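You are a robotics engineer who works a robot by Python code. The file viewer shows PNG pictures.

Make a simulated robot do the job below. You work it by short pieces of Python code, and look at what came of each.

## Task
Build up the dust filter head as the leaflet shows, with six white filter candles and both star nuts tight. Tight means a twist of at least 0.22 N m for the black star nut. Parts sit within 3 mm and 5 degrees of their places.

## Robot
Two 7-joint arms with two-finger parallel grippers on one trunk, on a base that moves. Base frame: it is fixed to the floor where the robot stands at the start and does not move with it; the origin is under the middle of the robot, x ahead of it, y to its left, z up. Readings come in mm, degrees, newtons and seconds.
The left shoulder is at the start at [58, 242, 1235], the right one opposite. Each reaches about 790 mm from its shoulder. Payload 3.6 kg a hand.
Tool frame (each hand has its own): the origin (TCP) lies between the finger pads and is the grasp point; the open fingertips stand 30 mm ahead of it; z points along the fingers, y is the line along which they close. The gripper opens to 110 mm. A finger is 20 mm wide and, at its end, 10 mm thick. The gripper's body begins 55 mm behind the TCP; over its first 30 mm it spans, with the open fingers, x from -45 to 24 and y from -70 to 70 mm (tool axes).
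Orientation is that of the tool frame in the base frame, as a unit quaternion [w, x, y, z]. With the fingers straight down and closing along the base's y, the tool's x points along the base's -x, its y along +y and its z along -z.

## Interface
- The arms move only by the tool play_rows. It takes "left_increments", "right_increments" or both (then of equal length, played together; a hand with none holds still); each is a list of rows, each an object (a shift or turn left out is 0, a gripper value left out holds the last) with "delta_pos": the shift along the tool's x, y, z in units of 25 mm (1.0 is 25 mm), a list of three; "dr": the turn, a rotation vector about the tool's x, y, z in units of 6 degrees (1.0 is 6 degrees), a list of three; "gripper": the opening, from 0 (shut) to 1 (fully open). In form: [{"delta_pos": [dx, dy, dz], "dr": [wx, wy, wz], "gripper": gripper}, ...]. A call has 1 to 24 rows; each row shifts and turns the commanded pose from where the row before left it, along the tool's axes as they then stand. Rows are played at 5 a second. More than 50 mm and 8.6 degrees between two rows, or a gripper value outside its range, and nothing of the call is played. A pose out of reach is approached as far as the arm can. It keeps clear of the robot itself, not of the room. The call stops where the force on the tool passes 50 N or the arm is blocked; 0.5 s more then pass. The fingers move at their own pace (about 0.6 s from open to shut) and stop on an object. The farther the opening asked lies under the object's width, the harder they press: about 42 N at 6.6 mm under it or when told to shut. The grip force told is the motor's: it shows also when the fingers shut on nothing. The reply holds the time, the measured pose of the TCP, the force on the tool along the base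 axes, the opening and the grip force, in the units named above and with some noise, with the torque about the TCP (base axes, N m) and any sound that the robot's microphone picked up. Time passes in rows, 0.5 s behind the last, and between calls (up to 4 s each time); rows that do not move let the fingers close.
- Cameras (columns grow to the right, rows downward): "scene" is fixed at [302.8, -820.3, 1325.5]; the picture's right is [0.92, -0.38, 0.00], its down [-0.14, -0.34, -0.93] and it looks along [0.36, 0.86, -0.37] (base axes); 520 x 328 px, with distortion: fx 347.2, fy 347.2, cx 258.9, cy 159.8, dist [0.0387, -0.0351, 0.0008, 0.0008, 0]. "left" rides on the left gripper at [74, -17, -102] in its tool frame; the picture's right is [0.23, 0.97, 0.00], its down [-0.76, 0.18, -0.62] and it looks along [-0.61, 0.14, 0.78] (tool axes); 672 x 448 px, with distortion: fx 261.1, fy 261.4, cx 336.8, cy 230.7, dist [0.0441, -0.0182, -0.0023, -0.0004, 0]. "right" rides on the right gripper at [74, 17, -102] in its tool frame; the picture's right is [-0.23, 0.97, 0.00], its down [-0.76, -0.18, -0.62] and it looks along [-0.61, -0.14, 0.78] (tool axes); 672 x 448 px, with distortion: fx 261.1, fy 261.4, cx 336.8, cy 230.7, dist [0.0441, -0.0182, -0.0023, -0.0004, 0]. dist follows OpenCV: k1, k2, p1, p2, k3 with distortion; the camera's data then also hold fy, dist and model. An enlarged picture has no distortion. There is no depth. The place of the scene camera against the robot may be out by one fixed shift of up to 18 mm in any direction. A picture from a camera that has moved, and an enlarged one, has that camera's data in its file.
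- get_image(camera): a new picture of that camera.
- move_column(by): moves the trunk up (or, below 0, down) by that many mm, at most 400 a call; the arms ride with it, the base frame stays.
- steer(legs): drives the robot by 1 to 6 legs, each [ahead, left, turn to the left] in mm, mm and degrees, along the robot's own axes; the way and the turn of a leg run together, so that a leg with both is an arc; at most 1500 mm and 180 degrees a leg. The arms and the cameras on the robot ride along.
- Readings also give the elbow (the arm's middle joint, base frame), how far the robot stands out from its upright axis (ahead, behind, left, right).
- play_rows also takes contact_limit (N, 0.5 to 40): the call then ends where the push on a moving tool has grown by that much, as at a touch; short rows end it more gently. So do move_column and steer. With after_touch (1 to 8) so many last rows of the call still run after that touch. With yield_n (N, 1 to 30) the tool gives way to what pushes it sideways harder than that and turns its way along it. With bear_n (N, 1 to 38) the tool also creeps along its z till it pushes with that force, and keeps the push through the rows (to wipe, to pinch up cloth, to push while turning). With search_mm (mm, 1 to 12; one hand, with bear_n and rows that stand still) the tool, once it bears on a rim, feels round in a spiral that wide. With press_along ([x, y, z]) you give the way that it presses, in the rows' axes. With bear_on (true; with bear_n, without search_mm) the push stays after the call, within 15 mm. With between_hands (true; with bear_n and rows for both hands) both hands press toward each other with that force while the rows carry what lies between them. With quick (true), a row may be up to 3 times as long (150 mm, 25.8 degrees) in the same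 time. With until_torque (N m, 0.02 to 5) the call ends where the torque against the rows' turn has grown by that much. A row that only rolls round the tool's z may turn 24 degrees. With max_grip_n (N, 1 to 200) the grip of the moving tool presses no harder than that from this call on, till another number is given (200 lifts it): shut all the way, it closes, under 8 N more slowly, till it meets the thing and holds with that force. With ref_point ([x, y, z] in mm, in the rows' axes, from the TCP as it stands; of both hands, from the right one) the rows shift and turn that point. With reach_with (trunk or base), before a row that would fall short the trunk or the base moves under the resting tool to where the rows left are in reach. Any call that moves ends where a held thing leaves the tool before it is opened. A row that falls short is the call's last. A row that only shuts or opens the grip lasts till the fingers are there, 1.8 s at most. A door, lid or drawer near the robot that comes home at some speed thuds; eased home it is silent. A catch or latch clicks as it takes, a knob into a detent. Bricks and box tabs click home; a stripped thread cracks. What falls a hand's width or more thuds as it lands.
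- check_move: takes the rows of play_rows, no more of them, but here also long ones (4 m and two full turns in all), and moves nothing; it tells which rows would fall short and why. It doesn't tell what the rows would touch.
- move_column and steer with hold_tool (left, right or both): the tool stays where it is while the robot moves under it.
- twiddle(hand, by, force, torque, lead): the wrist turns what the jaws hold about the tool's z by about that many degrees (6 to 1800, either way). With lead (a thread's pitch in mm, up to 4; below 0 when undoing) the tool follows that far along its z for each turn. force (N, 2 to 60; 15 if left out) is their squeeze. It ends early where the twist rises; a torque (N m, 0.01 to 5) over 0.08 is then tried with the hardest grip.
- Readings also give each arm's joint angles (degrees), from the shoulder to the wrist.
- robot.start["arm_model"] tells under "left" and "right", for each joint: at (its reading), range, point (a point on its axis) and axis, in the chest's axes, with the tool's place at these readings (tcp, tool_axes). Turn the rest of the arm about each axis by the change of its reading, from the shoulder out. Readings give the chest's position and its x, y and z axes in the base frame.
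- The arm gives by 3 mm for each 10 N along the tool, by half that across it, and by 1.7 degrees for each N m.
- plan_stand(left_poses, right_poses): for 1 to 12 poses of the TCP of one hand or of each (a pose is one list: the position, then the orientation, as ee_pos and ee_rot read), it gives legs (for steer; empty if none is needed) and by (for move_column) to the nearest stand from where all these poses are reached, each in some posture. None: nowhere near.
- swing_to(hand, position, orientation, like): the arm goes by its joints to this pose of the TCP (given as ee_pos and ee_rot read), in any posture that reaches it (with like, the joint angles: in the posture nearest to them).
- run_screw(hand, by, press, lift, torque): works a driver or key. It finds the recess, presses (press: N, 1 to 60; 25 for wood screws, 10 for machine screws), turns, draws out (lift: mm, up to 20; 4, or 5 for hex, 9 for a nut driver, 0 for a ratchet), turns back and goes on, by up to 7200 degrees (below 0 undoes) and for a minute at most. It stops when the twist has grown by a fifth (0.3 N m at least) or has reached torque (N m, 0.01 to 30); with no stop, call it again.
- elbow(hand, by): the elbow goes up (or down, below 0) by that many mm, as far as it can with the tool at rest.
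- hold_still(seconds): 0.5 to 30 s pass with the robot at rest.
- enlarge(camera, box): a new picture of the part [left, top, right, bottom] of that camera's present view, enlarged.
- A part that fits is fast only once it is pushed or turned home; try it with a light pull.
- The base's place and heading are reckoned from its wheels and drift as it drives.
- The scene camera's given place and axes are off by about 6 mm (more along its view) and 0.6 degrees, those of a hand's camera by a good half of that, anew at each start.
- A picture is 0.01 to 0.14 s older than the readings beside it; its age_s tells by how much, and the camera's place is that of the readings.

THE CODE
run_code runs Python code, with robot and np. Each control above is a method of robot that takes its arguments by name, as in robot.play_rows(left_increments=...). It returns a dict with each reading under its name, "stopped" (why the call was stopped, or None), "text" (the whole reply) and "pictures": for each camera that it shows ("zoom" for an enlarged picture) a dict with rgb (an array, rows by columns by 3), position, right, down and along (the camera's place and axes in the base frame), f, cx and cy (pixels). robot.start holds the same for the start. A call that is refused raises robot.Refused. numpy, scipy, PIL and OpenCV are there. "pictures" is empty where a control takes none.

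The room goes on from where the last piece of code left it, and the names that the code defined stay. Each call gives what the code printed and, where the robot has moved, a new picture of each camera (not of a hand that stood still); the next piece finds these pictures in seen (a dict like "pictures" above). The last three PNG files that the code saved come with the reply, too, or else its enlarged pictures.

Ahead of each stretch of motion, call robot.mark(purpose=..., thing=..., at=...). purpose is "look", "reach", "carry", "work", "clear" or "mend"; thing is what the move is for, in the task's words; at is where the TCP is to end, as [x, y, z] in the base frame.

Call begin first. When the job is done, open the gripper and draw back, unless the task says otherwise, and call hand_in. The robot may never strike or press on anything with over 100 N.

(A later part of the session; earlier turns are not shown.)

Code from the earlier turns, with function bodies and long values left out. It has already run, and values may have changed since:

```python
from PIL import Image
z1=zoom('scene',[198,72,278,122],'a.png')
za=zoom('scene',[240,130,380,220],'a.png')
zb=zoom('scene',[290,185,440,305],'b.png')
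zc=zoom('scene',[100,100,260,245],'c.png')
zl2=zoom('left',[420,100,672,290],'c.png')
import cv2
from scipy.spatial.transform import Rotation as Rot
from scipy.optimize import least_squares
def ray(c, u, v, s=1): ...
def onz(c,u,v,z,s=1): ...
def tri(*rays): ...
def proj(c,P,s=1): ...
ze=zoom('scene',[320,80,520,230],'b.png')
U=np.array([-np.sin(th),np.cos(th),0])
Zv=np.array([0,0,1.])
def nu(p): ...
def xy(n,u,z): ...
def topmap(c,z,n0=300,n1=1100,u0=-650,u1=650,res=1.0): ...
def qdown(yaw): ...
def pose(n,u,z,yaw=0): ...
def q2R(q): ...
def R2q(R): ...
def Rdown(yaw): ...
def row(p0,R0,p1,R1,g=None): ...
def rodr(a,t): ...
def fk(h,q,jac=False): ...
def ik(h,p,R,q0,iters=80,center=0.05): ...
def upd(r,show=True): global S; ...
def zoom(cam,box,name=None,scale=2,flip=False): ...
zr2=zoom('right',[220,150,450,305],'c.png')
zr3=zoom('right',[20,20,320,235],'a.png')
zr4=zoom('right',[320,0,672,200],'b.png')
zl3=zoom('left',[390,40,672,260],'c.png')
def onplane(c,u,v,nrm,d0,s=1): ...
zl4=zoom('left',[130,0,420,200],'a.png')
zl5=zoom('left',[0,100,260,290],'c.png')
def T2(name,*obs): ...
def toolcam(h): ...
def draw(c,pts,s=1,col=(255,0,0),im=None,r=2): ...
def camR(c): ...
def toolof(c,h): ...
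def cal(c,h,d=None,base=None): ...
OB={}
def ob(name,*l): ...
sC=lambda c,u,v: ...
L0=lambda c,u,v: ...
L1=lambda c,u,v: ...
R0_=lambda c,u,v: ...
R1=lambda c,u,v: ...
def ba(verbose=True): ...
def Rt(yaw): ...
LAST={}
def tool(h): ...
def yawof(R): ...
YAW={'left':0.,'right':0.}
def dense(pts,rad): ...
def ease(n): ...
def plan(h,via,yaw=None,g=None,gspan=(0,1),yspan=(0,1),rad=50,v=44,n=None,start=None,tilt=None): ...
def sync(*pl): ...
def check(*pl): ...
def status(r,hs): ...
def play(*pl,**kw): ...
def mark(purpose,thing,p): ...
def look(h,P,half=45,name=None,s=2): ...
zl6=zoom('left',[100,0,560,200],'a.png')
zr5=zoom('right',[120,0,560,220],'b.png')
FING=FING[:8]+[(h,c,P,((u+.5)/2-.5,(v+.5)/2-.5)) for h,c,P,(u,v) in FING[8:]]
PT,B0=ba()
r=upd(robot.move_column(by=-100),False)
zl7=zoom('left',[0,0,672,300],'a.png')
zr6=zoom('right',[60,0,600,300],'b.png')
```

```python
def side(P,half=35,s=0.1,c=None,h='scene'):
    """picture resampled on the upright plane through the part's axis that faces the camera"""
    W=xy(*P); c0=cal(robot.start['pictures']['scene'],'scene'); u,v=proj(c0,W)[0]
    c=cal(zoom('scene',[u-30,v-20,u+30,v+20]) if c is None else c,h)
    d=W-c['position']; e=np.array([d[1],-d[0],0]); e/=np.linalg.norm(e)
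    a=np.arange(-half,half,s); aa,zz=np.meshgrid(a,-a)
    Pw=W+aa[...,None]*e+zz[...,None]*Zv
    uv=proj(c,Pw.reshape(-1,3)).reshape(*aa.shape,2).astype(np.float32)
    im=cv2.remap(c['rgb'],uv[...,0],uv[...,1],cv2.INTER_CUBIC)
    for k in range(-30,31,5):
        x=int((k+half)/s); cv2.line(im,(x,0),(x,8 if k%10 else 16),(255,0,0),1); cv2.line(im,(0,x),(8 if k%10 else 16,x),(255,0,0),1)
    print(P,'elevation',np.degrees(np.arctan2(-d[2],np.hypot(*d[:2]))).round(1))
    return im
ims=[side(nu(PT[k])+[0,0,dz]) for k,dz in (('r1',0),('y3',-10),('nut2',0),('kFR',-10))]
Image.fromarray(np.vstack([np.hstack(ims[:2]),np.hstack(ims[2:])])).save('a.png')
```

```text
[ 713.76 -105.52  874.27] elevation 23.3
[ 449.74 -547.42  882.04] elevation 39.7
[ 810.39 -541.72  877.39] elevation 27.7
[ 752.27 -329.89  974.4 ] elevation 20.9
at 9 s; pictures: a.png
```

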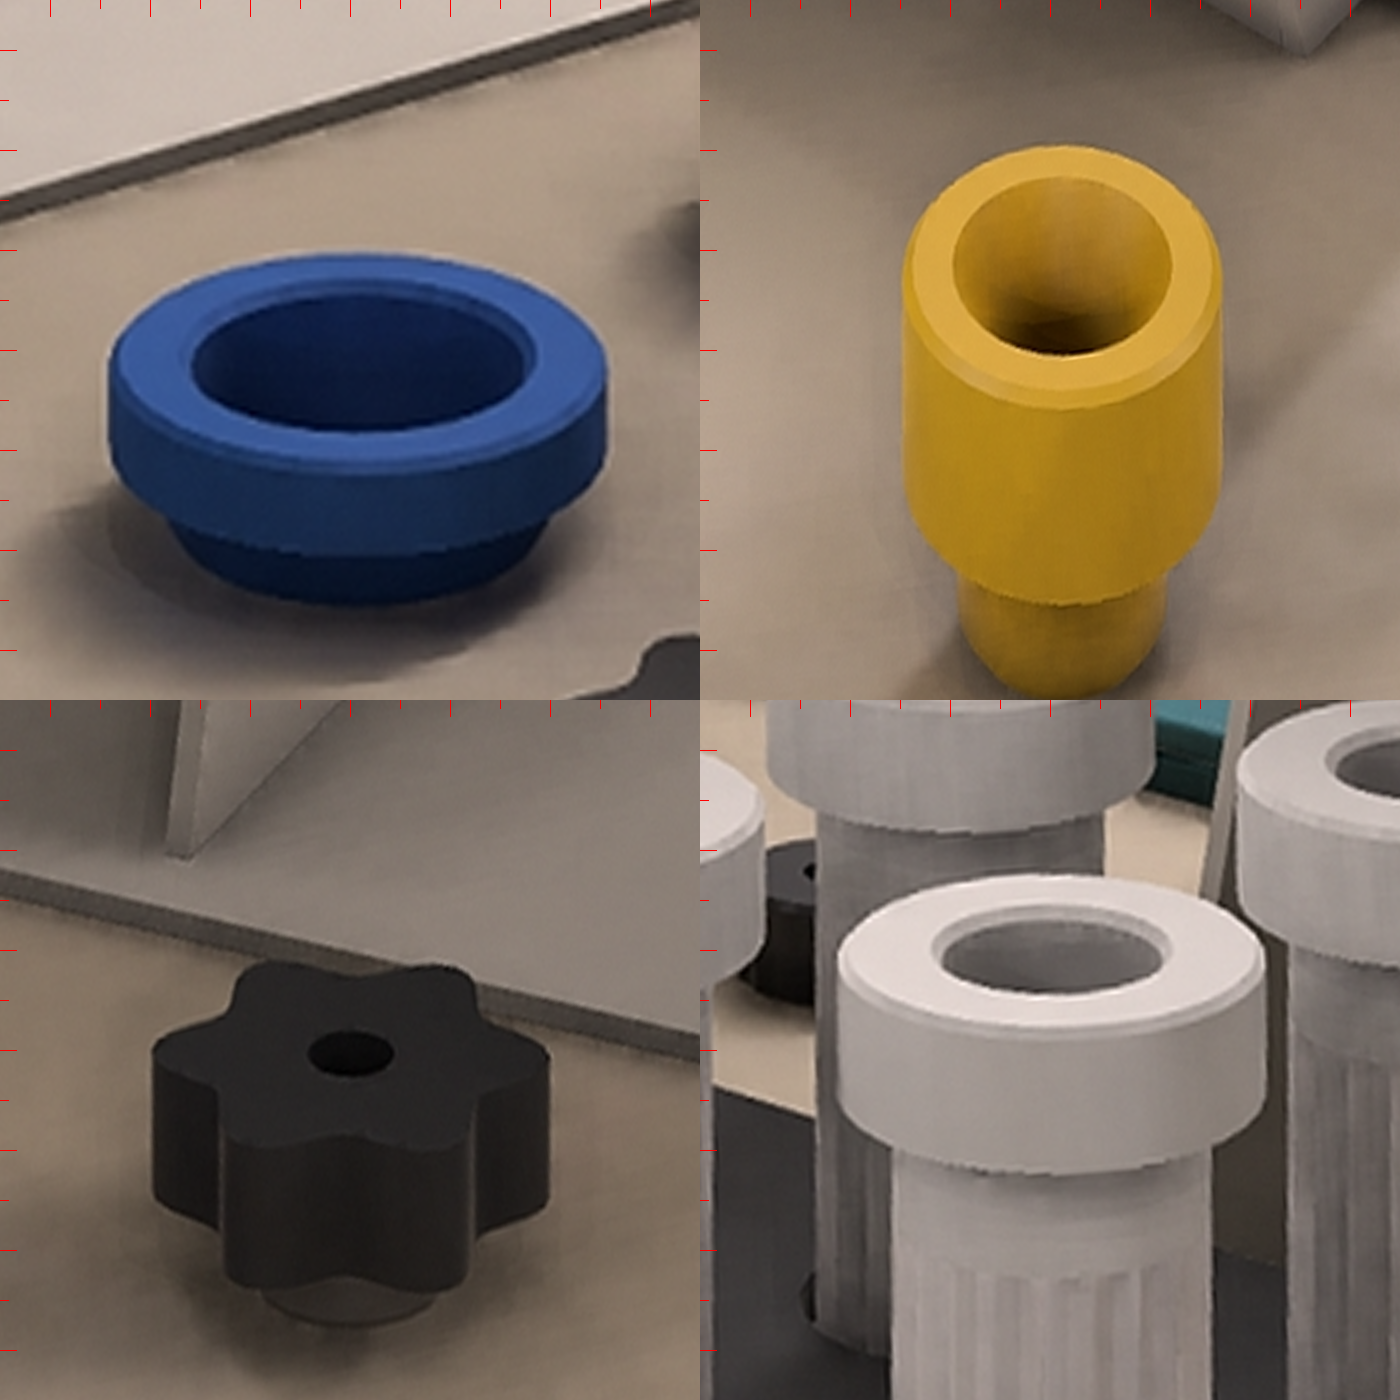

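```python
from scipy.ndimage import map_coordinates, gaussian_filter
SH={'ring':[[(0,24),(-1,25),(-9,25)],[(-1,17.15)]],
    'noz':[[(0,15),(-1,16),(-21,16)],[(0,11)]],
    'cand':[[(0,20.2),(-1,21.2),(-14,21.2)],[(-1,11.2)]],
    'hole':[[(0,20.8)]],'stud':[[(0,3.2)]],'nut':[[(0,4.2)]],'ph':[[(0,5)]],'pbig':[[(0,8)]]}
PHI=np.linspace(0,2*np.pi,72,endpoint=False); NRM=np.c_[np.cos(PHI),np.sin(PHI)]
AL=np.linspace(0,2*np.pi,180,endpoint=False)
def support(cc,W,feat,dr=0,ax=None):
    pts=np.vstack([np.c_[(r+dr)*np.cos(AL),(r+dr)*np.sin(AL),np.full(len(AL),z)] for z,r in feat])
    if ax is not None: pts=Rot.from_rotvec([ax[0],ax[1],0]).apply(pts)
    uv=proj(cc,W+pts); d=uv@NRM.T; i=d.argmax(0); return uv[i],d.max(0)
def edges(c,cc,W,feat,wmm,dr=0,minn=2.0,ax=None):
    if 'sm' not in c: c['sm']=gaussian_filter(c['rgb'].astype(np.float32),(1.2,1.2,0))
    uv,_=support(cc,W,feat,dr,ax); k=cc['f']/((W-cc['position'])@cc['along']); w=max(3,wmm*k)
    t=np.arange(-w-1,w+1.01,0.5); Pp=uv[:,None,:]+t[None,:,None]*NRM[:,None,:]
    pr=np.stack([map_coordinates(c['sm'][...,j],[Pp[...,1],Pp[...,0]],order=1,mode='nearest') for j in range(3)],-1)
    g=np.linalg.norm(np.gradient(pr,0.5,axis=1),axis=2); H,Wd=c['rgb'].shape[:2]
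    i=(g*np.exp(-0.5*(t/w)**2))[:,2:-2].argmax(1)+2; a=np.arange(len(i))
    i=i+(g[a,i+1]>g[a,i]).astype(int)-(g[a,i-1]>g[a,i]).astype(int)
    den=g[a,i-1]-2*g[a,i]+g[a,i+1]; off=np.where(den<-1e-6,0.5*(g[a,i-1]-g[a,i+1])/np.minimum(den,-1e-6),0).clip(-1,1)
    E=uv+((t[i]+off*.5)[:,None])*NRM
    green=((pr[...,1]>pr[...,0]*1.22+3)&(pr[...,1]>pr[...,2]*1.05)).any(1)
    ok=(g[a,i]>minn)&~green&(Pp[...,0].min(1)>1)&(Pp[...,1].min(1)>1)&(Pp[...,0].max(1)<Wd-2)&(Pp[...,1].max(1)<H-2)&(den<0)
    return E,ok,k
VIS=[]
def locate(cs,P,kind,freez=False,freer=True,ws=(4,2,1,0.8),name=None,minn=2.0,quiet=False,feats=None):
    if isinstance(cs,dict): cs=[cs]
    feats=SH[kind] if feats is None else feats
    ccs=[cal(c,c['h']) for c in cs]; W0=xy(*P); x=np.zeros(3+len(feats))
    for it,w in enumerate(ws):
        M=[(c,cc,j,*edges(c,cc,W0+x[:3],f,w,x[3+j],minn)) for c,cc in zip(cs,ccs) for j,f in enumerate(feats)]
        def res(y):
            o=[((support(cc,W0+y[:3],feats[j],y[3+j])[1]-(E*NRM).sum(1))/k)[ok] for c,cc,j,E,ok,k in M]
            return np.r_[np.concatenate(o),y[2]*(0.001 if freez and it>0 else 100),y[3:]*(0.3 if freer and it>0 else 100)]
        x=least_squares(res,x,loss='cauchy',f_scale=max(.15,w/5),diff_step=None,x_scale=1).x
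    e=res(x)[:-1-len(feats)]; Q=nu(W0+x[:3])
    if not quiet: print(f"{name or kind}: {Q} dr {x[3:]} pts {len(e)} inl {(np.abs(e)<.4).sum()} med {np.median(np.abs(e)):.2f}")
    for c,cc in zip(cs,ccs):
        im=c['rgb'].copy(); allp=[]
        for c2,_,j,E,ok,k in M:
            if c2 is not c: continue
            uv=support(cc,W0+x[:3],feats[j],x[3+j])[0]; allp.append(uv)
        allp=np.vstack(allp); m=(allp.min(0)+allp.max(0))/2; hw=np.ptp(allp,axis=0).max()*.72; sc_=220/hw
        A=np.array([[sc_,0,220-m[0]*sc_],[0,sc_,220-m[1]*sc_]]); im=cv2.warpAffine(im,A,(440,440),flags=cv2.INTER_CUBIC)
        for p in allp: cv2.circle(im,tuple(int(v) for v in np.round((A@np.r_[p,1])*16)),14,(255,0,0),-1,cv2.LINE_AA,4)
        cv2.putText(im,name or kind,(5,20),0,.6,(255,255,0),1); VIS.append(im)
    return Q
def show(name='v.png',cols=3):
    global VIS
    if not VIS: return
    ims=VIS+[np.zeros((440,440,3),np.uint8)]*((-len(VIS))%min(cols,len(VIS))); c=min(cols,len(VIS))
    Image.fromarray(np.vstack([np.hstack(ims[i:i+c]) for i in range(0,len(ims),c)])).save(name); VIS=[]
for c in (zl6,zl7,zl3,zl4,zl5): c['h']='left'
for c in (zr5,zr6,zr2,zr3,zr4): c['h']='right'
a5=look('left',nu(PT['r5'])); a4=look('right',nu(PT['r4'])); a6=look('left',nu(PT['r6'])); ay6=look('left',(879,457,891))
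ay5=look('right',nu(PT['y5'])); ay4=look('right',nu(PT['y4'])); an2=look('right',nu(PT['nut2']))
r5=locate(a5,(680,531,874),'ring',name='r5'); r6=locate(a6,(782,481,874),'ring',name='r6'); r4=locate(a4,(756,-458,874),'ring',name='r4')
y6=locate(ay6,(879,457,892),'noz',name='y6'); y5=locate(ay5,(668,-458.5,892),'noz',name='y5'); y4=locate(ay4,(656,-555,892),'noz',name='y4')
show()
locate([a5,zl6],r5,'ring',freez=True,name='r5 2v');locate([a6,zl6],r6,'ring',freez=True,name='r6 2v');locate([a4,zr5],r4,'ring',freez=True,name='r4 2v')
locate([ay6,zl6],y6,'noz',freez=True,name='y6 2v');locate([ay4,zr5],y4,'noz',freez=True,name='y4 2v');locate([ay5,zr5],y5,'noz',freez=True,name='y5 2v')
locate([a5,zl6,zl3],r5,'ring',freez=True,name='r5 3v');locate([ay5,zr5,zr3],y5,'noz',freez=True,name='y5 3v')
VIS=[]
```

```text
r5: [680.66 532.09 874.  ] dr [ 0.04 -0.36] pts 144 inl 144 med 0.03
r6: [783.68 482.57 874.  ] dr [ 0.   -0.38] pts 144 inl 143 med 0.03
r4: [ 755.48 -460.38  874.  ] dr [-0.08 -0.47] pts 143 inl 143 med 0.03
y6: [880.66 457.43 892.  ] dr [-0.03 -0.  ] pts 144 inl 144 med 0.06
y5: [ 666.81 -459.85  892.  ] dr [ 0.01 -0.02] pts 144 inl 144 med 0.03
y4: [ 654.2 -558.7  892. ] dr [-0.14 -0.06] pts 144 inl 144 med 0.05
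r5 2v: [680.65 532.25 873.55] dr [ 0.01 -0.34] pts 285 inl 277 med 0.08
r6 2v: [781.46 482.03 878.95] dr [-0.5  -0.67] pts 285 inl 218 med 0.11
r4 2v: [ 756.06 -460.95  871.52] dr [ 0.16 -0.3 ] pts 286 inl 160 med 0.10
y6 2v: [874.77 457.34 898.76] dr [-0.58 -0.39] pts 288 inl 266 med 0.14
y4 2v: [ 656.   -552.29  901.49] dr [-0.81 -0.5 ] pts 288 inl 164 med 0.29
y5 2v: [ 669.27 -455.13  910.41] dr [-1.28 -0.88] pts 284 inl 184 med 0.19
r5 3v: [680.54 531.62 875.8 ] dr [-0.2  -0.47] pts 429 inl 408 med 0.11
y5 3v: [ 668.37 -458.26  892.67] dr [-0.42 -0.47] pts 398 inl 287 med 0.24
at 9 s; pictures: v.png
```

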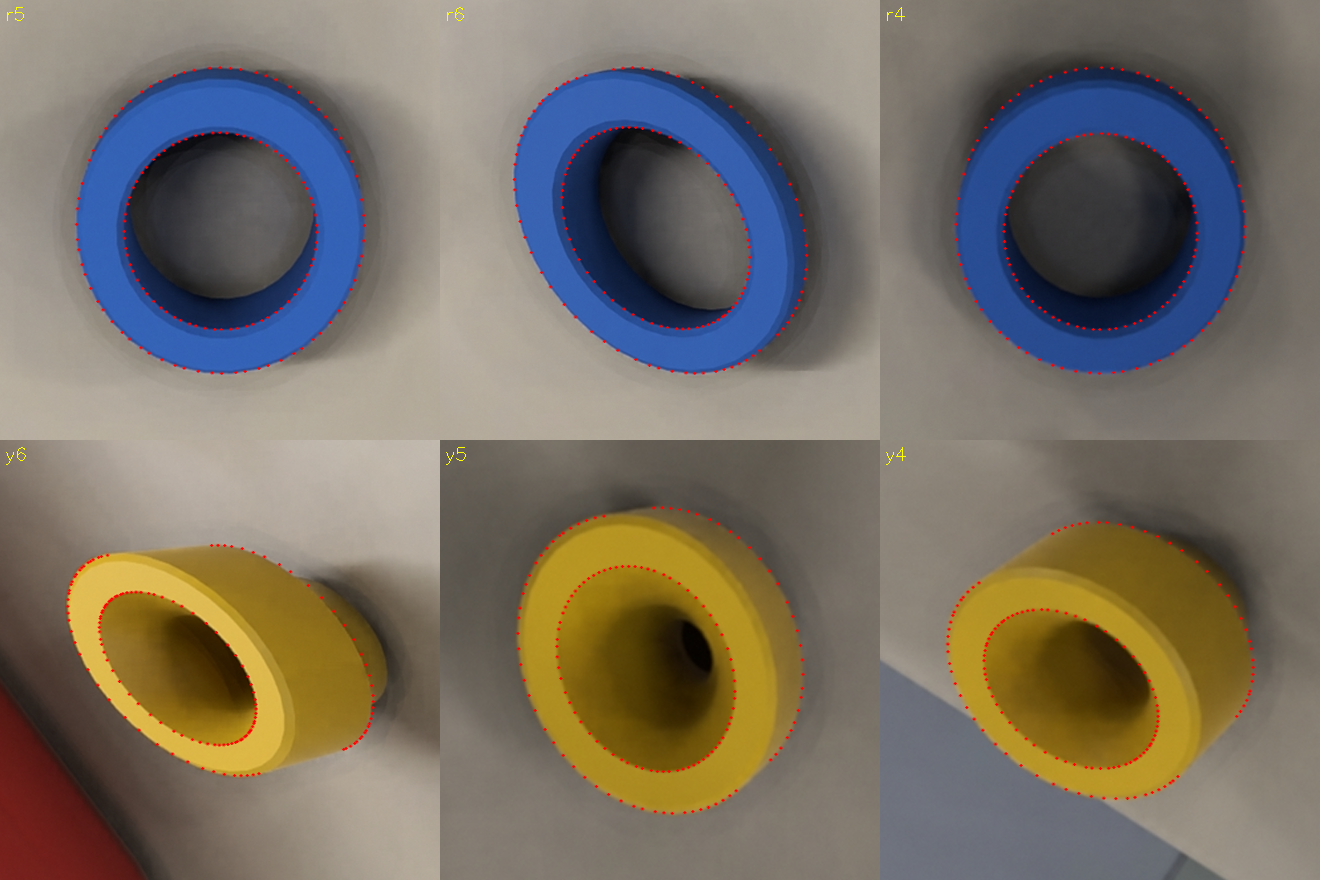

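```python
SH['ring'][1]=[(-1,16.75)]
def addgrip(p,mm):
    p['rows']=p['rows']+[{'delta_pos':[0,0,0],'dr':[0,0,0]},{'gripper':mm/110}]; return p
pl,pr=sync(plan('left',[(r5[0],r5[1],950),(r5[0],r5[1],896)],g=64,v=36),plan('right',[(r4[0],r4[1],950),(r4[0],r4[1],896)],g=64,v=36))
addgrip(pl,0);addgrip(pr,0)
if check(pl,pr):
    mark('reach','blue rings',pr['end'])
    r=play(pl,pr,max_grip_n=25)
def inhand(h,kind,ztool,name=None,**kw):
    p,R=tool(h); P=nu(p+R.apply([0,0,ztool])); c=look(h,P,half=36)
    Q=locate(c,P,kind,freez=True,freer=False,name=name or h+' held',ws=(5,3,1.5,.8),**kw)
    off=R.inv().apply(xy(*Q)-p); print(h,'offset in tool',off); return off
offL=inhand('left','ring',22); offR=inhand('right','ring',22); show()
```

```text
8 rows: every row is in reach
left: tcp [680.91 533.34 892.59] (read [681.6 532.1 893.6]) yaw 69.99 tilt [-0.   -0.15] F [-0.5, -0.6, 0.2] M [-0.02, 0.03, 0.0] w 48.9 gf 24.9 q [96.6, 74.1, -93.3, 72.6, -119.2, 98.7, -141.4] elbow [ 395.  497. 1122.]
right: tcp [ 757.93 -461.87  895.04] (read [ 756.66 -461.57  895.4 ]) yaw -34.88 tilt [0.07 0.22] F [-0.4, -0.1, -0.3] M [0.01, 0.01, 0.0] w 48.5 gf 24.4 q [104.5, 54.8, -104.5, 73.2, -113.1, 95.0, -156.5] elbow [ 477. -515. 1136.]
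t 11.4 stopped: None chest [ 259.01  -34.91 1135.7 ] ["left joints allow a turn about the tool's z of: [30.0, -320.0]", "right joints allow a turn about the tool's z of: [350.0, -10.0]"]
left held: [681.03 532.78 874.4 ] dr [-0.  0.] pts 132 inl 127 med 0.03
left offset in tool [ 0.54 -0.3  18.2 ]
right held: [ 757.29 -461.76  874.57] dr [ 0. -0.] pts 138 inl 132 med 0.04
right offset in tool [ 0.51 -0.25 20.47]
at 11 s; pictures: scene, right, left, v.png
```

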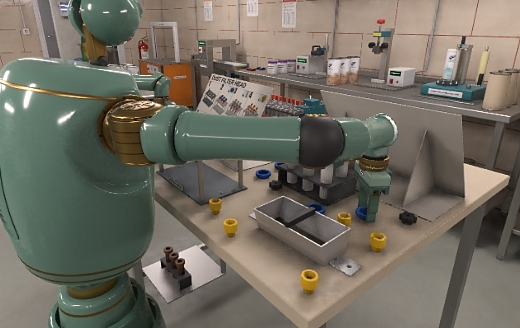

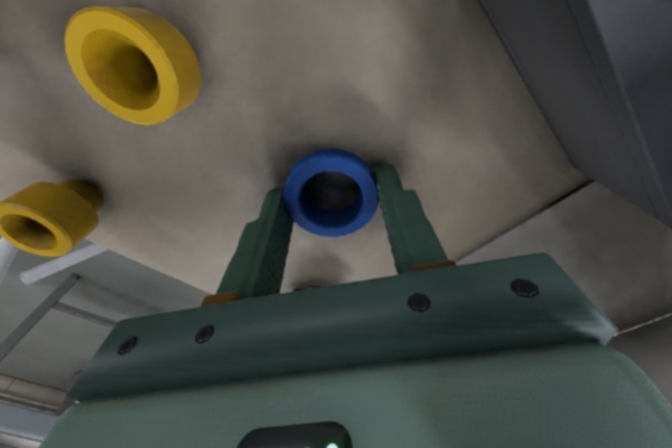

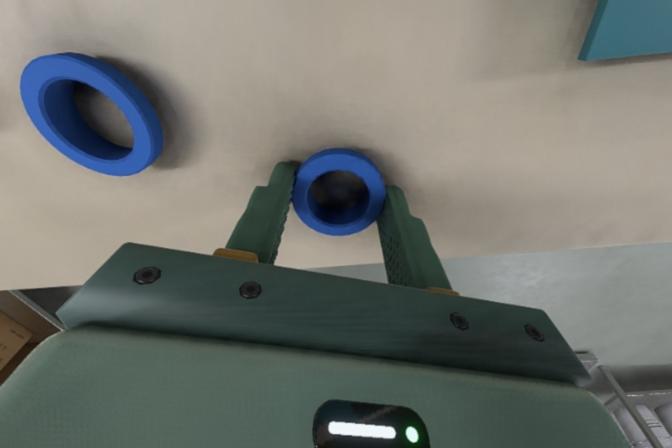

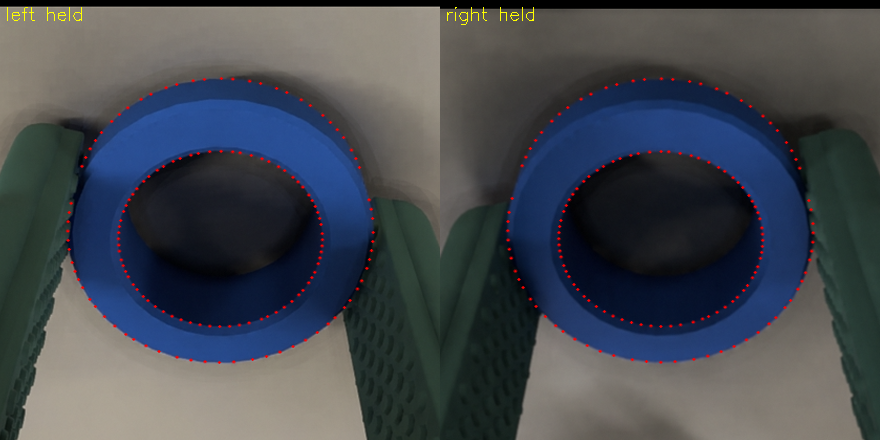

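```python
HOLE={k:nu(PT[k]) for k in('FR','FM','FL','BR','BM','BL')}
pl,pr=sync(plan('left',[(675,525,1030),(620,300,1118),(580.6,72,1118)],rad=110),plan('right',[(750,-460,1050),(560,-250,1118)],rad=90))
if check(pl,pr):
    mark('carry','blue rings',pl['end'])
    r=play(pl,pr)
offL=inhand('left','ring',offL[2]); offR=inhand('right','ring',offR[2]); VIS=[]
HL={}
for k in ('BL','FL','BM','FM'):
    try: HL[k]=locate(look('left',HOLE[k],30),HOLE[k],'hole',name=k,minn=0.5,ws=(3,2,1,.6))
    except Exception as e: print(k,e)
sL=locate(look('left',nu(PT['studL']),10),nu(PT['studL']),'stud',name='studL',ws=(2,1,.5,.5))
show()
```

```text
16 rows: every row is in reach
left: tcp [ 581.86   71.61 1122.3 ] (read [ 580.7    69.79 1122.  ]) yaw 70.03 tilt [ 0.2  -0.04] F [0.2, -0.6, -0.1] M [-0.01, 0.04, 0.02] w 48.9 gf 25.1 q [113.7, 30.3, -68.5, 114.5, -122.9, 141.6, -74.5] elbow [ 554.  339. 1206.]
right: tcp [ 559.95 -249.47 1118.15] (read [ 560.18 -247.91 1118.3 ]) yaw -34.93 tilt [ 0.13 -0.08] F [0.6, 0.3, 0.3] M [0.0, -0.01, 0.04] w 48.5 gf 24.2 q [131.5, 52.9, -88.1, 124.0, -104.4, 125.8, -115.5] elbow [ 457. -507. 1242.]
t 15.0 stopped: None chest [ 259.09  -35.67 1136.6 ] ["left joints allow a turn about the tool's z of: [100.0, -260.0]", "right joints allow a turn about the tool's z of: [300.0, -50.0]"]
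left held: [ 582.03   71.   1104.09] dr [-0.  0.] pts 125 inl 120 med 0.05
left offset in tool [ 0.53 -0.31 18.21]
right held: [ 559.33 -249.33 1097.95] dr [-0.  0.] pts 129 inl 127 med 0.06
right offset in tool [ 0.62 -0.19 20.2 ]
BL: [582.18  74.15 996.13] dr [-0.53] pts 66 inl 57 med 0.09
FL: [505.45  74.65 996.25] dr [-0.57] pts 72 inl 68 med 0.07
BM: [581.85   3.6  996.12] dr [-0.61] pts 57 inl 57 med 0.07
FM: [505.09   3.96 996.15] dr [-0.47] pts 43 inl 43 med 0.07
numpy/_core/fromnumeric.py:3860: RuntimeWarning: Mean of empty slice.
  return _methods._mean(a, axis=axis, dtype=dtype,
numpy/_core/_methods.py:144: RuntimeWarning: invalid value encountered in scalar divide
  ret = ret.dtype.type(ret / rcount)
studL: [ 543.85  124.31 1063.4 ] dr [0.] pts 0 inl 0 med nan
at 15 s; pictures: scene, right, left, v.png
```

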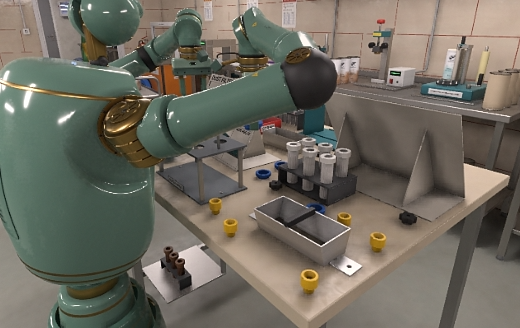

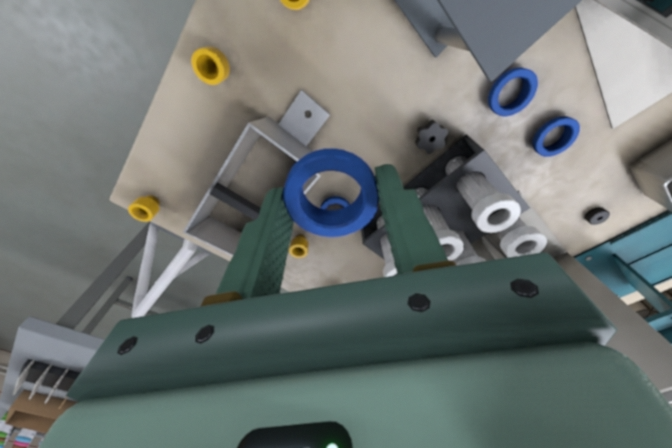

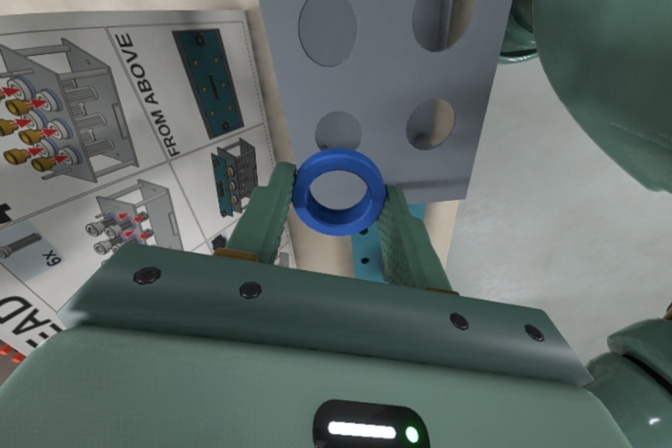

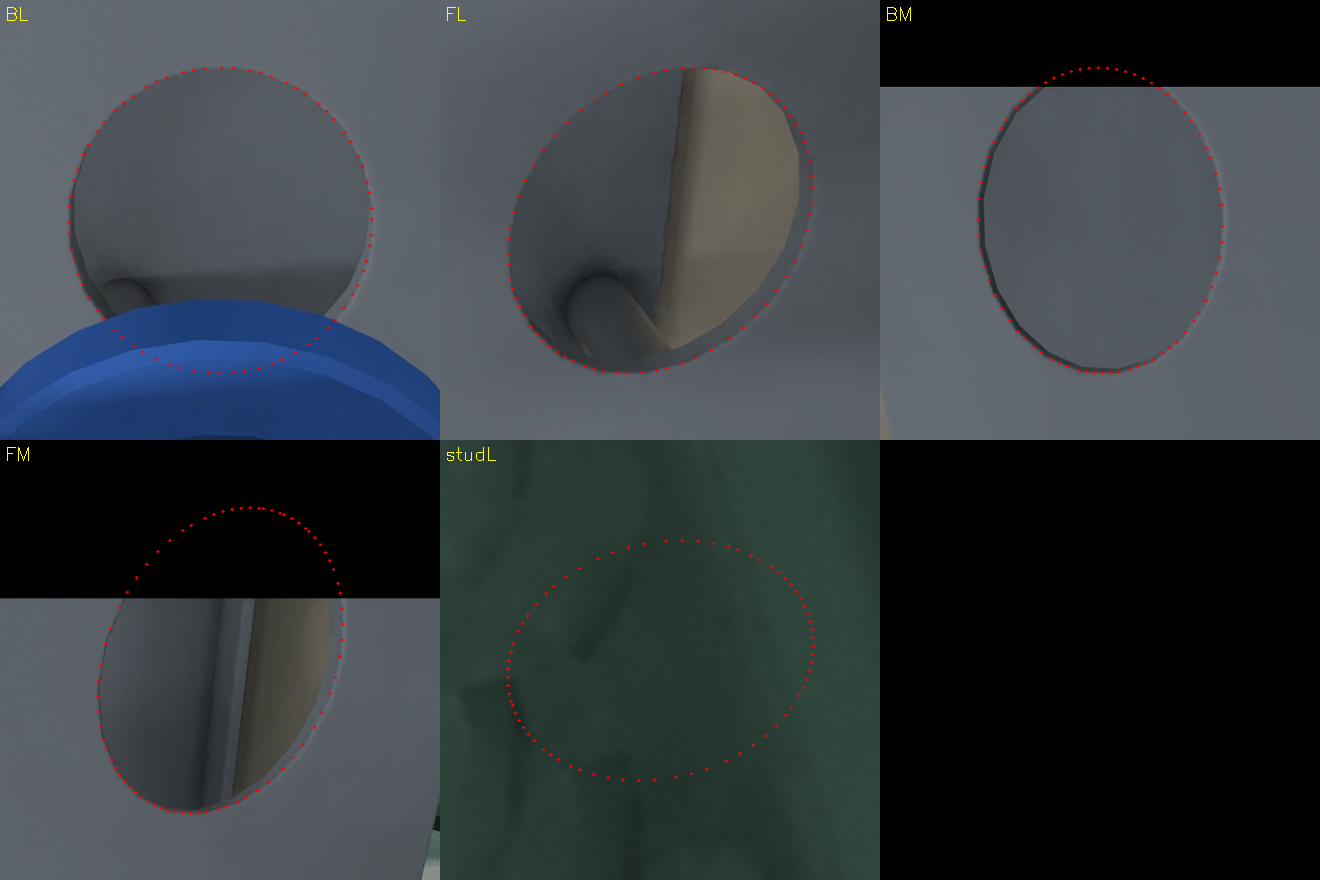

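```python
SH['hole']=[[(0,20.25)]]
def tcp_for(h,target,off,yaw=None):
    R=Rt(YAW[h] if yaw is None else yaw); return nu(xy(*target)-R.apply(off))
tg=tcp_for('left',(HL['BL'][0],HL['BL'][1]-0.4,1024),offL)
pl=plan('left',[tg],v=30)
mark('carry','blue ring',pl['end']); r=play(pl)
offL=inhand('left','ring',offL[2]); VIS=[]
HL2={}
for k in ('FL','BM'):
    HL2[k]=locate(look('left',HL[k],30),HL[k],'hole',name=k,minn=0.5,ws=(3,2,1,.6))
c=look('left',HL['BL'],45)
HL2['BL']=locate(c,HL['BL'],'hole',name='BL',minn=0.5,ws=(1.5,1,.6),freer=False)
show()
```

```text
left: tcp [ 579.46   73.46 1041.09] (read [ 578.93   71.9  1042.6 ]) yaw 70.09 tilt [ 0.17 -0.03] F [0.7, -0.2, -0.1] M [-0.01, 0.03, 0.02] w 48.9 gf 24.9 q [102.4, 32.7, -70.4, 122.5, -128.7, 135.0, -68.3] elbow [ 559.  348. 1147.]
t 16.4 stopped: None chest [ 260.15  -34.95 1135.6 ] ["left joints allow a turn about the tool's z of: [110.0, -260.0]"]
left held: [ 579.63   72.81 1022.93] dr [-0.  0.] pts 126 inl 124 med 0.04
left offset in tool [ 0.55 -0.33 18.16]
FL: [504.81  72.8  996.25] dr [-0.14] pts 72 inl 64 med 0.08
BM: [581.2    2.11 996.12] dr [-0.2] pts 44 inl 44 med 0.08
BL: [581.06  74.81 996.13] dr [0.] pts 61 inl 28 med 0.45
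at 16 s; pictures: scene, left, v.png
```

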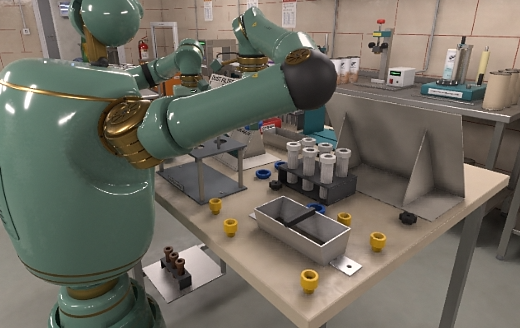

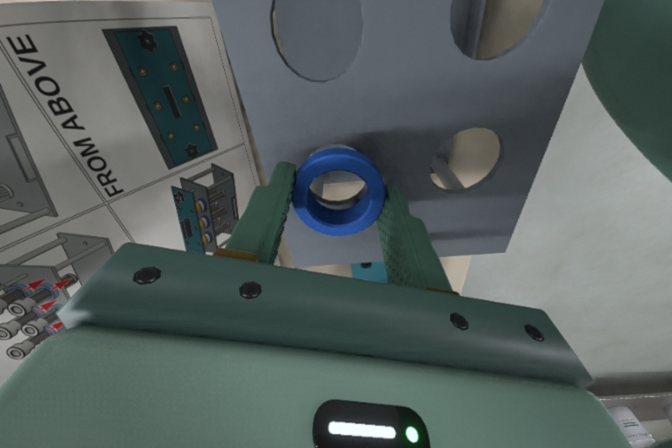

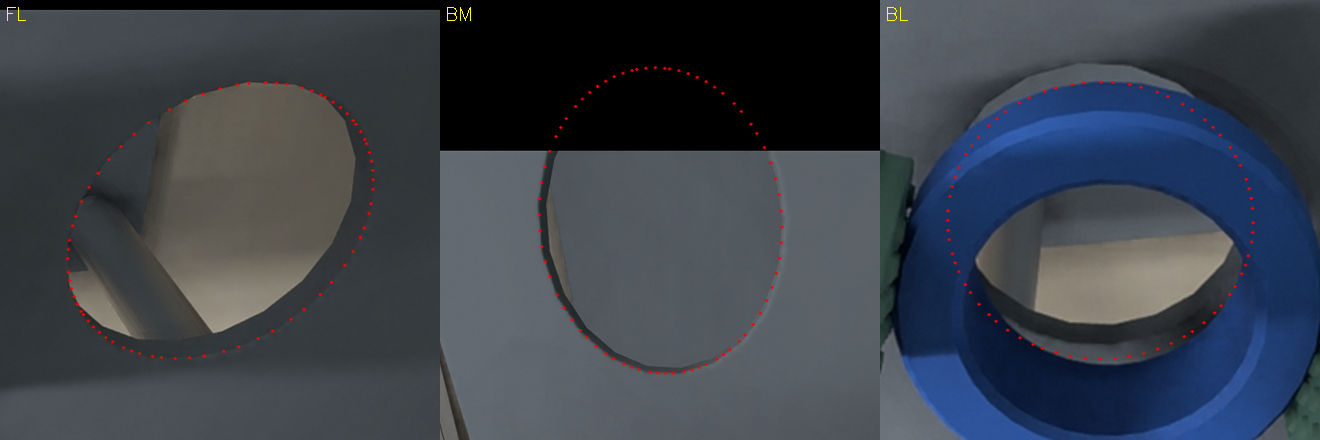

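```python
SA=0.0058
def SP(k,c=(543.3,1.8,997.2)):
    a,b={'FR':(-38,-70),'FM':(-38,0),'FL':(-38,70),'BR':(38,-70),'BM':(38,0),'BL':(38,70),'SR':(0,-122),'SL':(0,122),'C':(0,0)}[k]
    return np.array([c[0]+a+SA*b,c[1]+b-SA*a,c[2]])
def patfit(h,meas,dzs,c0=(543.3,1.8,997.2),zs=1.5):
    """meas: name -> located point; dzs: name -> its height over the stand's top"""
    o=nu(cal(LAST[h],h)['position'])
    def res(c):
        out=[]
        for k,Q in meas.items():
            P=SP(k,c)+[0,0,dzs[k]]; out+=list((o+(Q-o)*(P[2]-o[2])/(Q[2]-o[2])-P)[:2]/0.2)
        return np.r_[out,(c[2]-c0[2])/zs]
    s=least_squares(res,np.array(c0,float),loss='soft_l1'); print('stand centre',s.x,'res',(res(s.x)[:-1]*.2).round(1)); return s.x
C=patfit('left',{k:HL2[k] for k in('FL','BM')},{'FL':0,'BM':0})
hole=SP('BL',C); print(hole)
tg=tcp_for('left',(hole[0],hole[1],hole[2]+9),offL); print(tg)
def fine(h,tg,zmid,step=4):
    """sideways first, while sinking to zmid; then straight down"""
    p,R=tool(h); R1=Rt(YAW[h]); a=xy(tg[0],tg[1],zmid); b=xy(*tg); n=max(1,int(np.ceil((zmid-tg[2])/step)))
    poses=[(p,R),(a,R1)]+[(a+(b-a)*(i+1)/n,R1) for i in range(n)]
    return dict(h=h,rows=[row(*poses[i],*poses[i+1]) for i in range(len(poses)-1)],yaw=YAW[h],end=b)
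pl=fine('left',tg,1038)
mark('carry','blue ring',pl['end']); r=play(pl,contact_limit=5)
offL2=inhand('left','ring',offL[2]); show()
```

```text
stand centre [543.     2.18 997.3 ] res [-0.1 -0.1  0.1  0.1]
[581.41  71.96 997.3 ]
[ 581.29   72.59 1024.46]
left: tcp [ 581.97   73.39 1029.62] (read [ 580.46   72.79 1030.1 ]) yaw 70.08 tilt [-0.38  0.07] F [-2.0, -0.4, 2.8] M [0.01, -0.02, 0.0] w 48.9 gf 24.5 q [100.9, 32.8, -71.4, 122.3, -129.4, 133.6, -68.0] elbow [ 558.  348. 1140.]
t 18.0 stopped: stopped in row 5 (left hand): the force on the tool changed by as much as was asked; the commanded pose now lies on the row's line, as far along as the tool got chest [ 259.86  -34.86 1135.6 ] ["left joints allow a turn about the tool's z of: [110.0, -260.0]", "stopped in row 5 (left hand): the force on the tool changed by as much as was asked; the commanded pose now lies on the row's line, as far along as the tool got"]
left held: [ 581.92   72.76 1011.51] dr [-0.  0.] pts 125 inl 124 med 0.04
left offset in tool [ 0.59 -0.28 18.11]
at 18 s; pictures: scene, left, v.png
```

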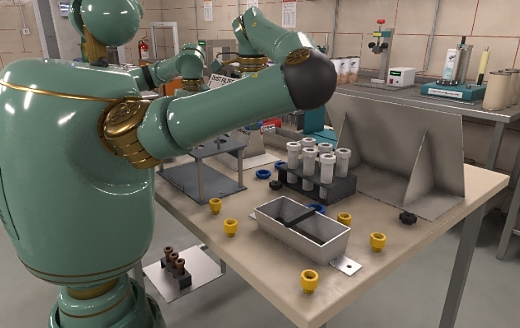

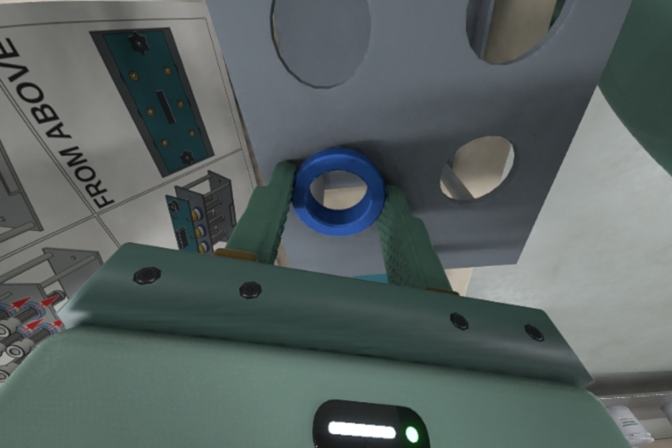

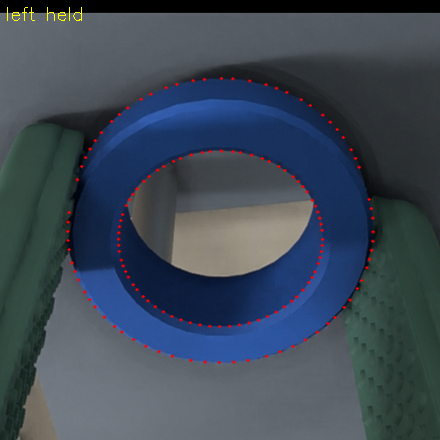

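```python
HL3={k:locate(look('left',SP(k,C),30),SP(k,C),'hole',name=k,minn=0.5,ws=(3,2,1,.6)) for k in('FL','BM','FM')}
C3=patfit('left',HL3,{k:0 for k in HL3},c0=C); print(SP('BL',C3)); VIS=[]
zoom('scene',[150,112,210,152],'a.png'); zoom('left',[260,130,410,250],'b.png');
```

```text
FL: [504.71  73.51 997.3 ] dr [-0.12] pts 71 inl 65 med 0.09
BM: [581.     2.02 997.3 ] dr [-0.4] pts 43 inl 35 med 0.15
FM: [504.56   3.15 997.3 ] dr [-0.11] pts 36 inl 36 med 0.05
stand centre [542.96   2.69 998.32] res [-0.1  0.  -0.  -0.5  0.1  0.2]
[581.37  72.47 998.32]
at 18 s; pictures: a.png, b.png
```

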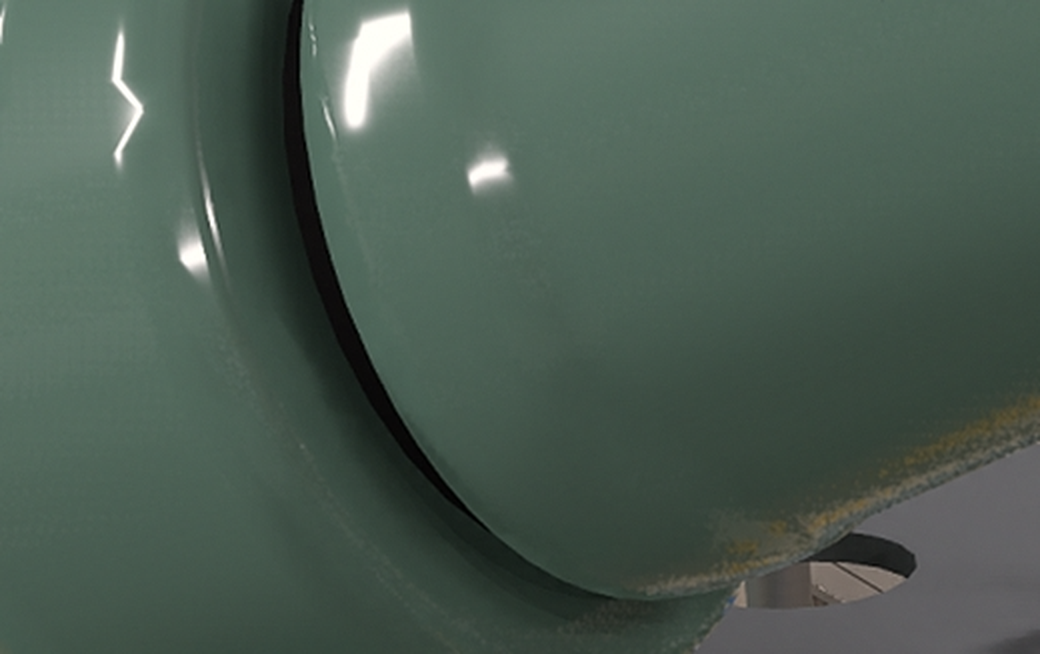

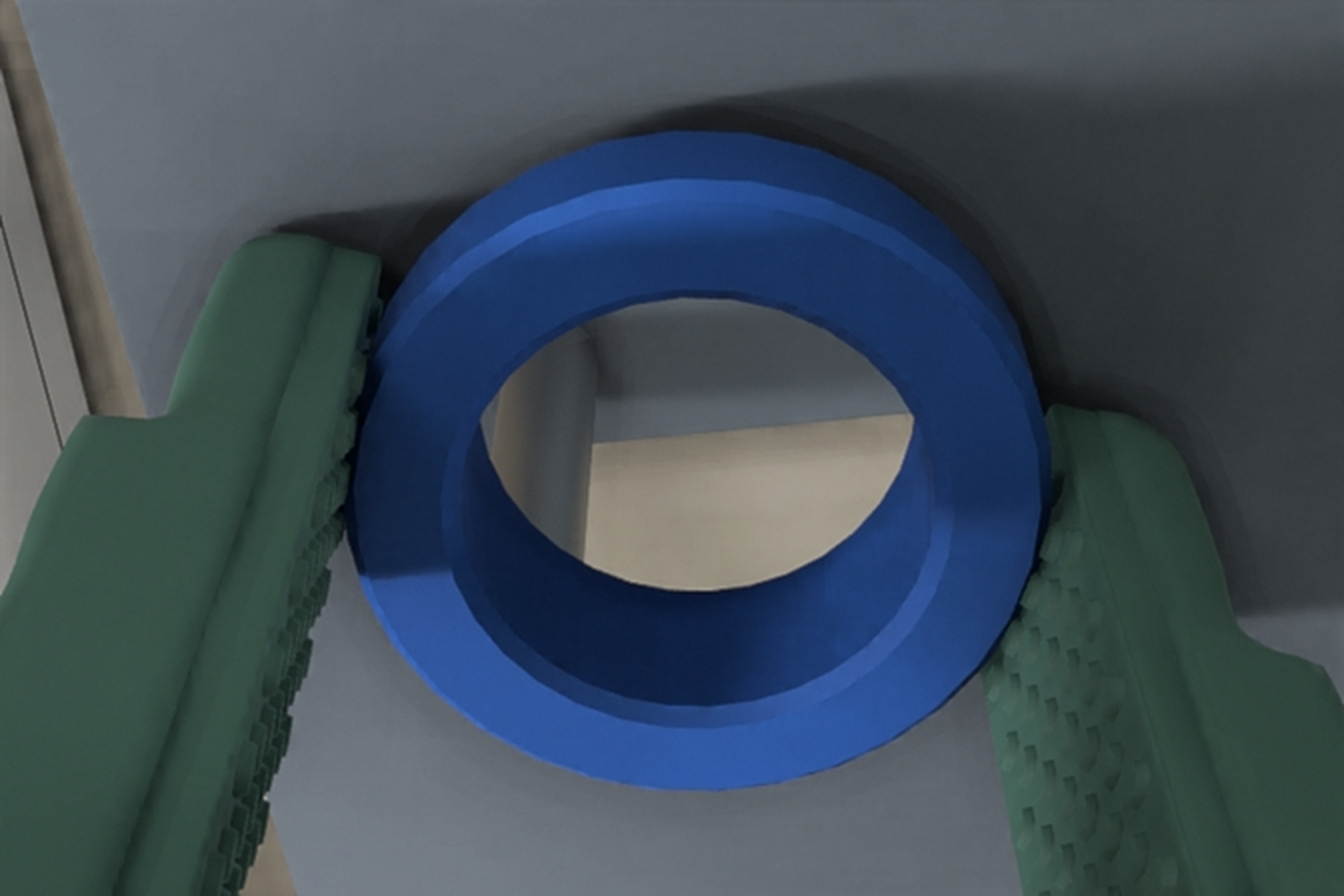

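```python
mark('clear','blue ring',xy(582,73,1030))
r=upd(robot.play_rows(left_increments=[{'gripper':60/110}]),False); status(r,['left'])
Q=locate(look('left',SP('BL',C3)+[0,0,9],36),SP('BL',C3)+[0,0,9],'ring',freez=True,freer=False,ws=(4,2,1,.8)); show()
```

```text
left: tcp [ 582.35   72.04 1028.84] (read [ 580.87   72.77 1030.  ]) yaw 70.04 tilt [-0.09  0.22] F [0.5, -0.4, 2.9] M [-0.01, -0.16, -0.05] w 59.9 gf 0.5 q [100.9, 32.9, -71.4, 122.4, -129.4, 133.5, -68.0] elbow [ 558.  348. 1140.]
t 19.1 stopped: None chest [ 259.9   -35.08 1135.6 ] ["left joints allow a turn about the tool's z of: [110.0, -260.0]"]
ring: [ 581.73   71.86 1005.75] dr [-0.  0.] pts 142 inl 130 med 0.06
at 19 s; pictures: scene, left, v.png
```

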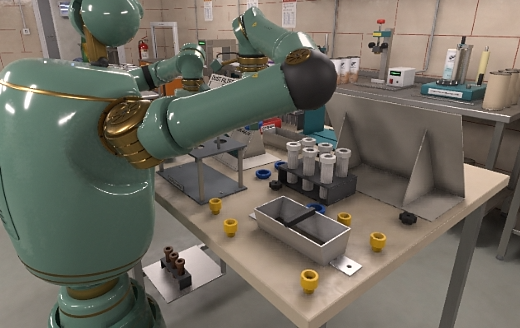

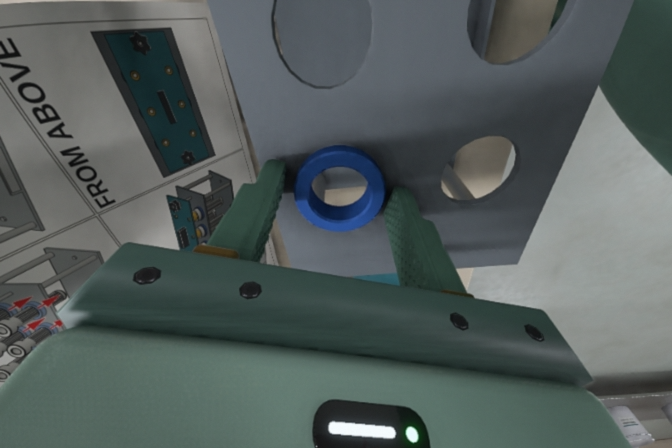

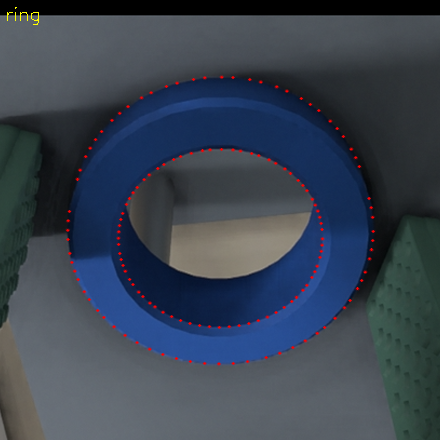

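```python
def planeof(c,h,a,b,s=2,base=None):
    cc=cal(c,h,base=base); o,d1=ray(cc,*a,s); _,d2=ray(cc,*b,s); m=np.cross(d1,d2); m/=np.linalg.norm(m); return m,m@o
pls=[planeof(zr2,'right',(1331,670),(1190,108)),planeof(zl5,'left',(1183,750),(1316,292)),planeof(zc,'scene',(778,320),(915,5))]
for z in (860,1000,1100):
    A=np.array([m[:2] for m,d in pls]); b=np.array([d-m[2]*z for m,d in pls]); p=np.linalg.lstsq(A,b,rcond=None)[0]; print('right edge',nu(np.r_[p,z]),A@p-b)
cz=cal(z1,'scene'); TR=nu(onplane(cz,986,207,U,-24,2)); print('top right',TR,'top left',nu(onz(cz,187,22,TR[2],2)))
print('bottom left',nu(onz(cal(zl2,'left',base=B0),513,635,861,2)),nu(onz(cal(zl3,'left'),433,676,861,2)))
ce=cal(ze,'scene'); f1=nu(onz(ce,768,515,859,2)); print('2nd foot',f1,nu(onz(ce,624,615,859,2)),'top',nu(onplane(ce,752,153,U,f1[1],2)),'gusset',nu(onz(ce,500,548,859,2)))
print('top left 2nd',nu(onz(ce,146,44,nu(onplane(ce,752,153,U,f1[1],2))[2],2)))
print('red bin',[nu(onz(cal(zl7,'left'),u,v,z,2)) for u,v,z in [(127,243,860),(0,72,860),(38,278,920)]])
print('tiles',nu(onz(cal(zc,'scene'),976,270,859,2)))
```

```text
right edge [671.24 -21.76 860.  ] [-1.29  0.87 -0.61]
right edge [ 751.78  -26.72 1000.  ] [ 0.07 -0.05  0.03]
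right edge [ 809.3   -30.26 1100.  ] [ 1.04 -0.7   0.49]
top right [ 828.47  -24.   1118.89] top left [ 864.29  409.03 1118.89]
bottom left [701.53 400.21 861.  ] [700.85 399.17 861.  ]
2nd foot [1051.58 -577.49  859.  ] [ 858.98 -577.16  859.  ] top [ 900.08 -577.49 1121.4 ] gusset [ 877.68 -490.7   859.  ]
top left 2nd [ 902.15 -160.99 1121.4 ]
red bin [array([945.73, 497.2 , 860.  ]), array([946.46, 427.95, 860.  ]), array([930.54, 495.42, 920.  ])]
tiles [859.37 -34.93 859.  ]
at 19 s; pictures: none, as the robot has not moved
```

```python
r1=locate(look('right',nu(PT['r1'])),(713.8,-105.5,874),'ring',name='r1'); r2=locate(look('right',(808,-92,874)),(808,-92,874),'ring',name='r2',ws=(6,3,1.5,.8)); 
show()
def sideview(W,half=150,s=0.3):
    c0=cal(robot.start['pictures']['scene'],'scene'); u,v=proj(c0,W)[0]; w=347*half/np.linalg.norm(W-c0['position'])*1.15
    c=cal(zoom('scene',[max(0,u-w*1.5),max(0,v-w),min(520,u+w*1.5),v+w]),'scene')
    d=W-c['position']; e=np.array([d[1],-d[0],0]); e/=np.linalg.norm(e); print('right is',nu(e))
    a=np.arange(-half,half,s); aa,zz=np.meshgrid(a,-a); Pw=W+aa[...,None]*e+zz[...,None]*Zv
    uv=proj(c,Pw.reshape(-1,3)).reshape(*aa.shape,2).astype(np.float32); im=cv2.remap(c['rgb'],uv[...,0],uv[...,1],cv2.INTER_CUBIC)
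    for k in range(-140,141,20):
        x=int((k+half)/s); cv2.line(im,(x,0),(x,im.shape[0]),(255,0,0) if k==0 else (255,255,0),1); cv2.putText(im,str(-k),(0,x),0,.5,(255,0,0),1)
    return im
p,R=tool('right'); Image.fromarray(sideview(p+Zv*130)).save('a.png')
```

```text
r1: [ 715.97 -105.71  874.  ] dr [0.02 0.04] pts 144 inl 144 med 0.04
r2: [809.43 -92.5  874.  ] dr [0.04 0.03] pts 144 inl 143 med 0.05
right is [ 0.78 -0.62  0.  ]
at 19 s; pictures: v.png, a.png
```

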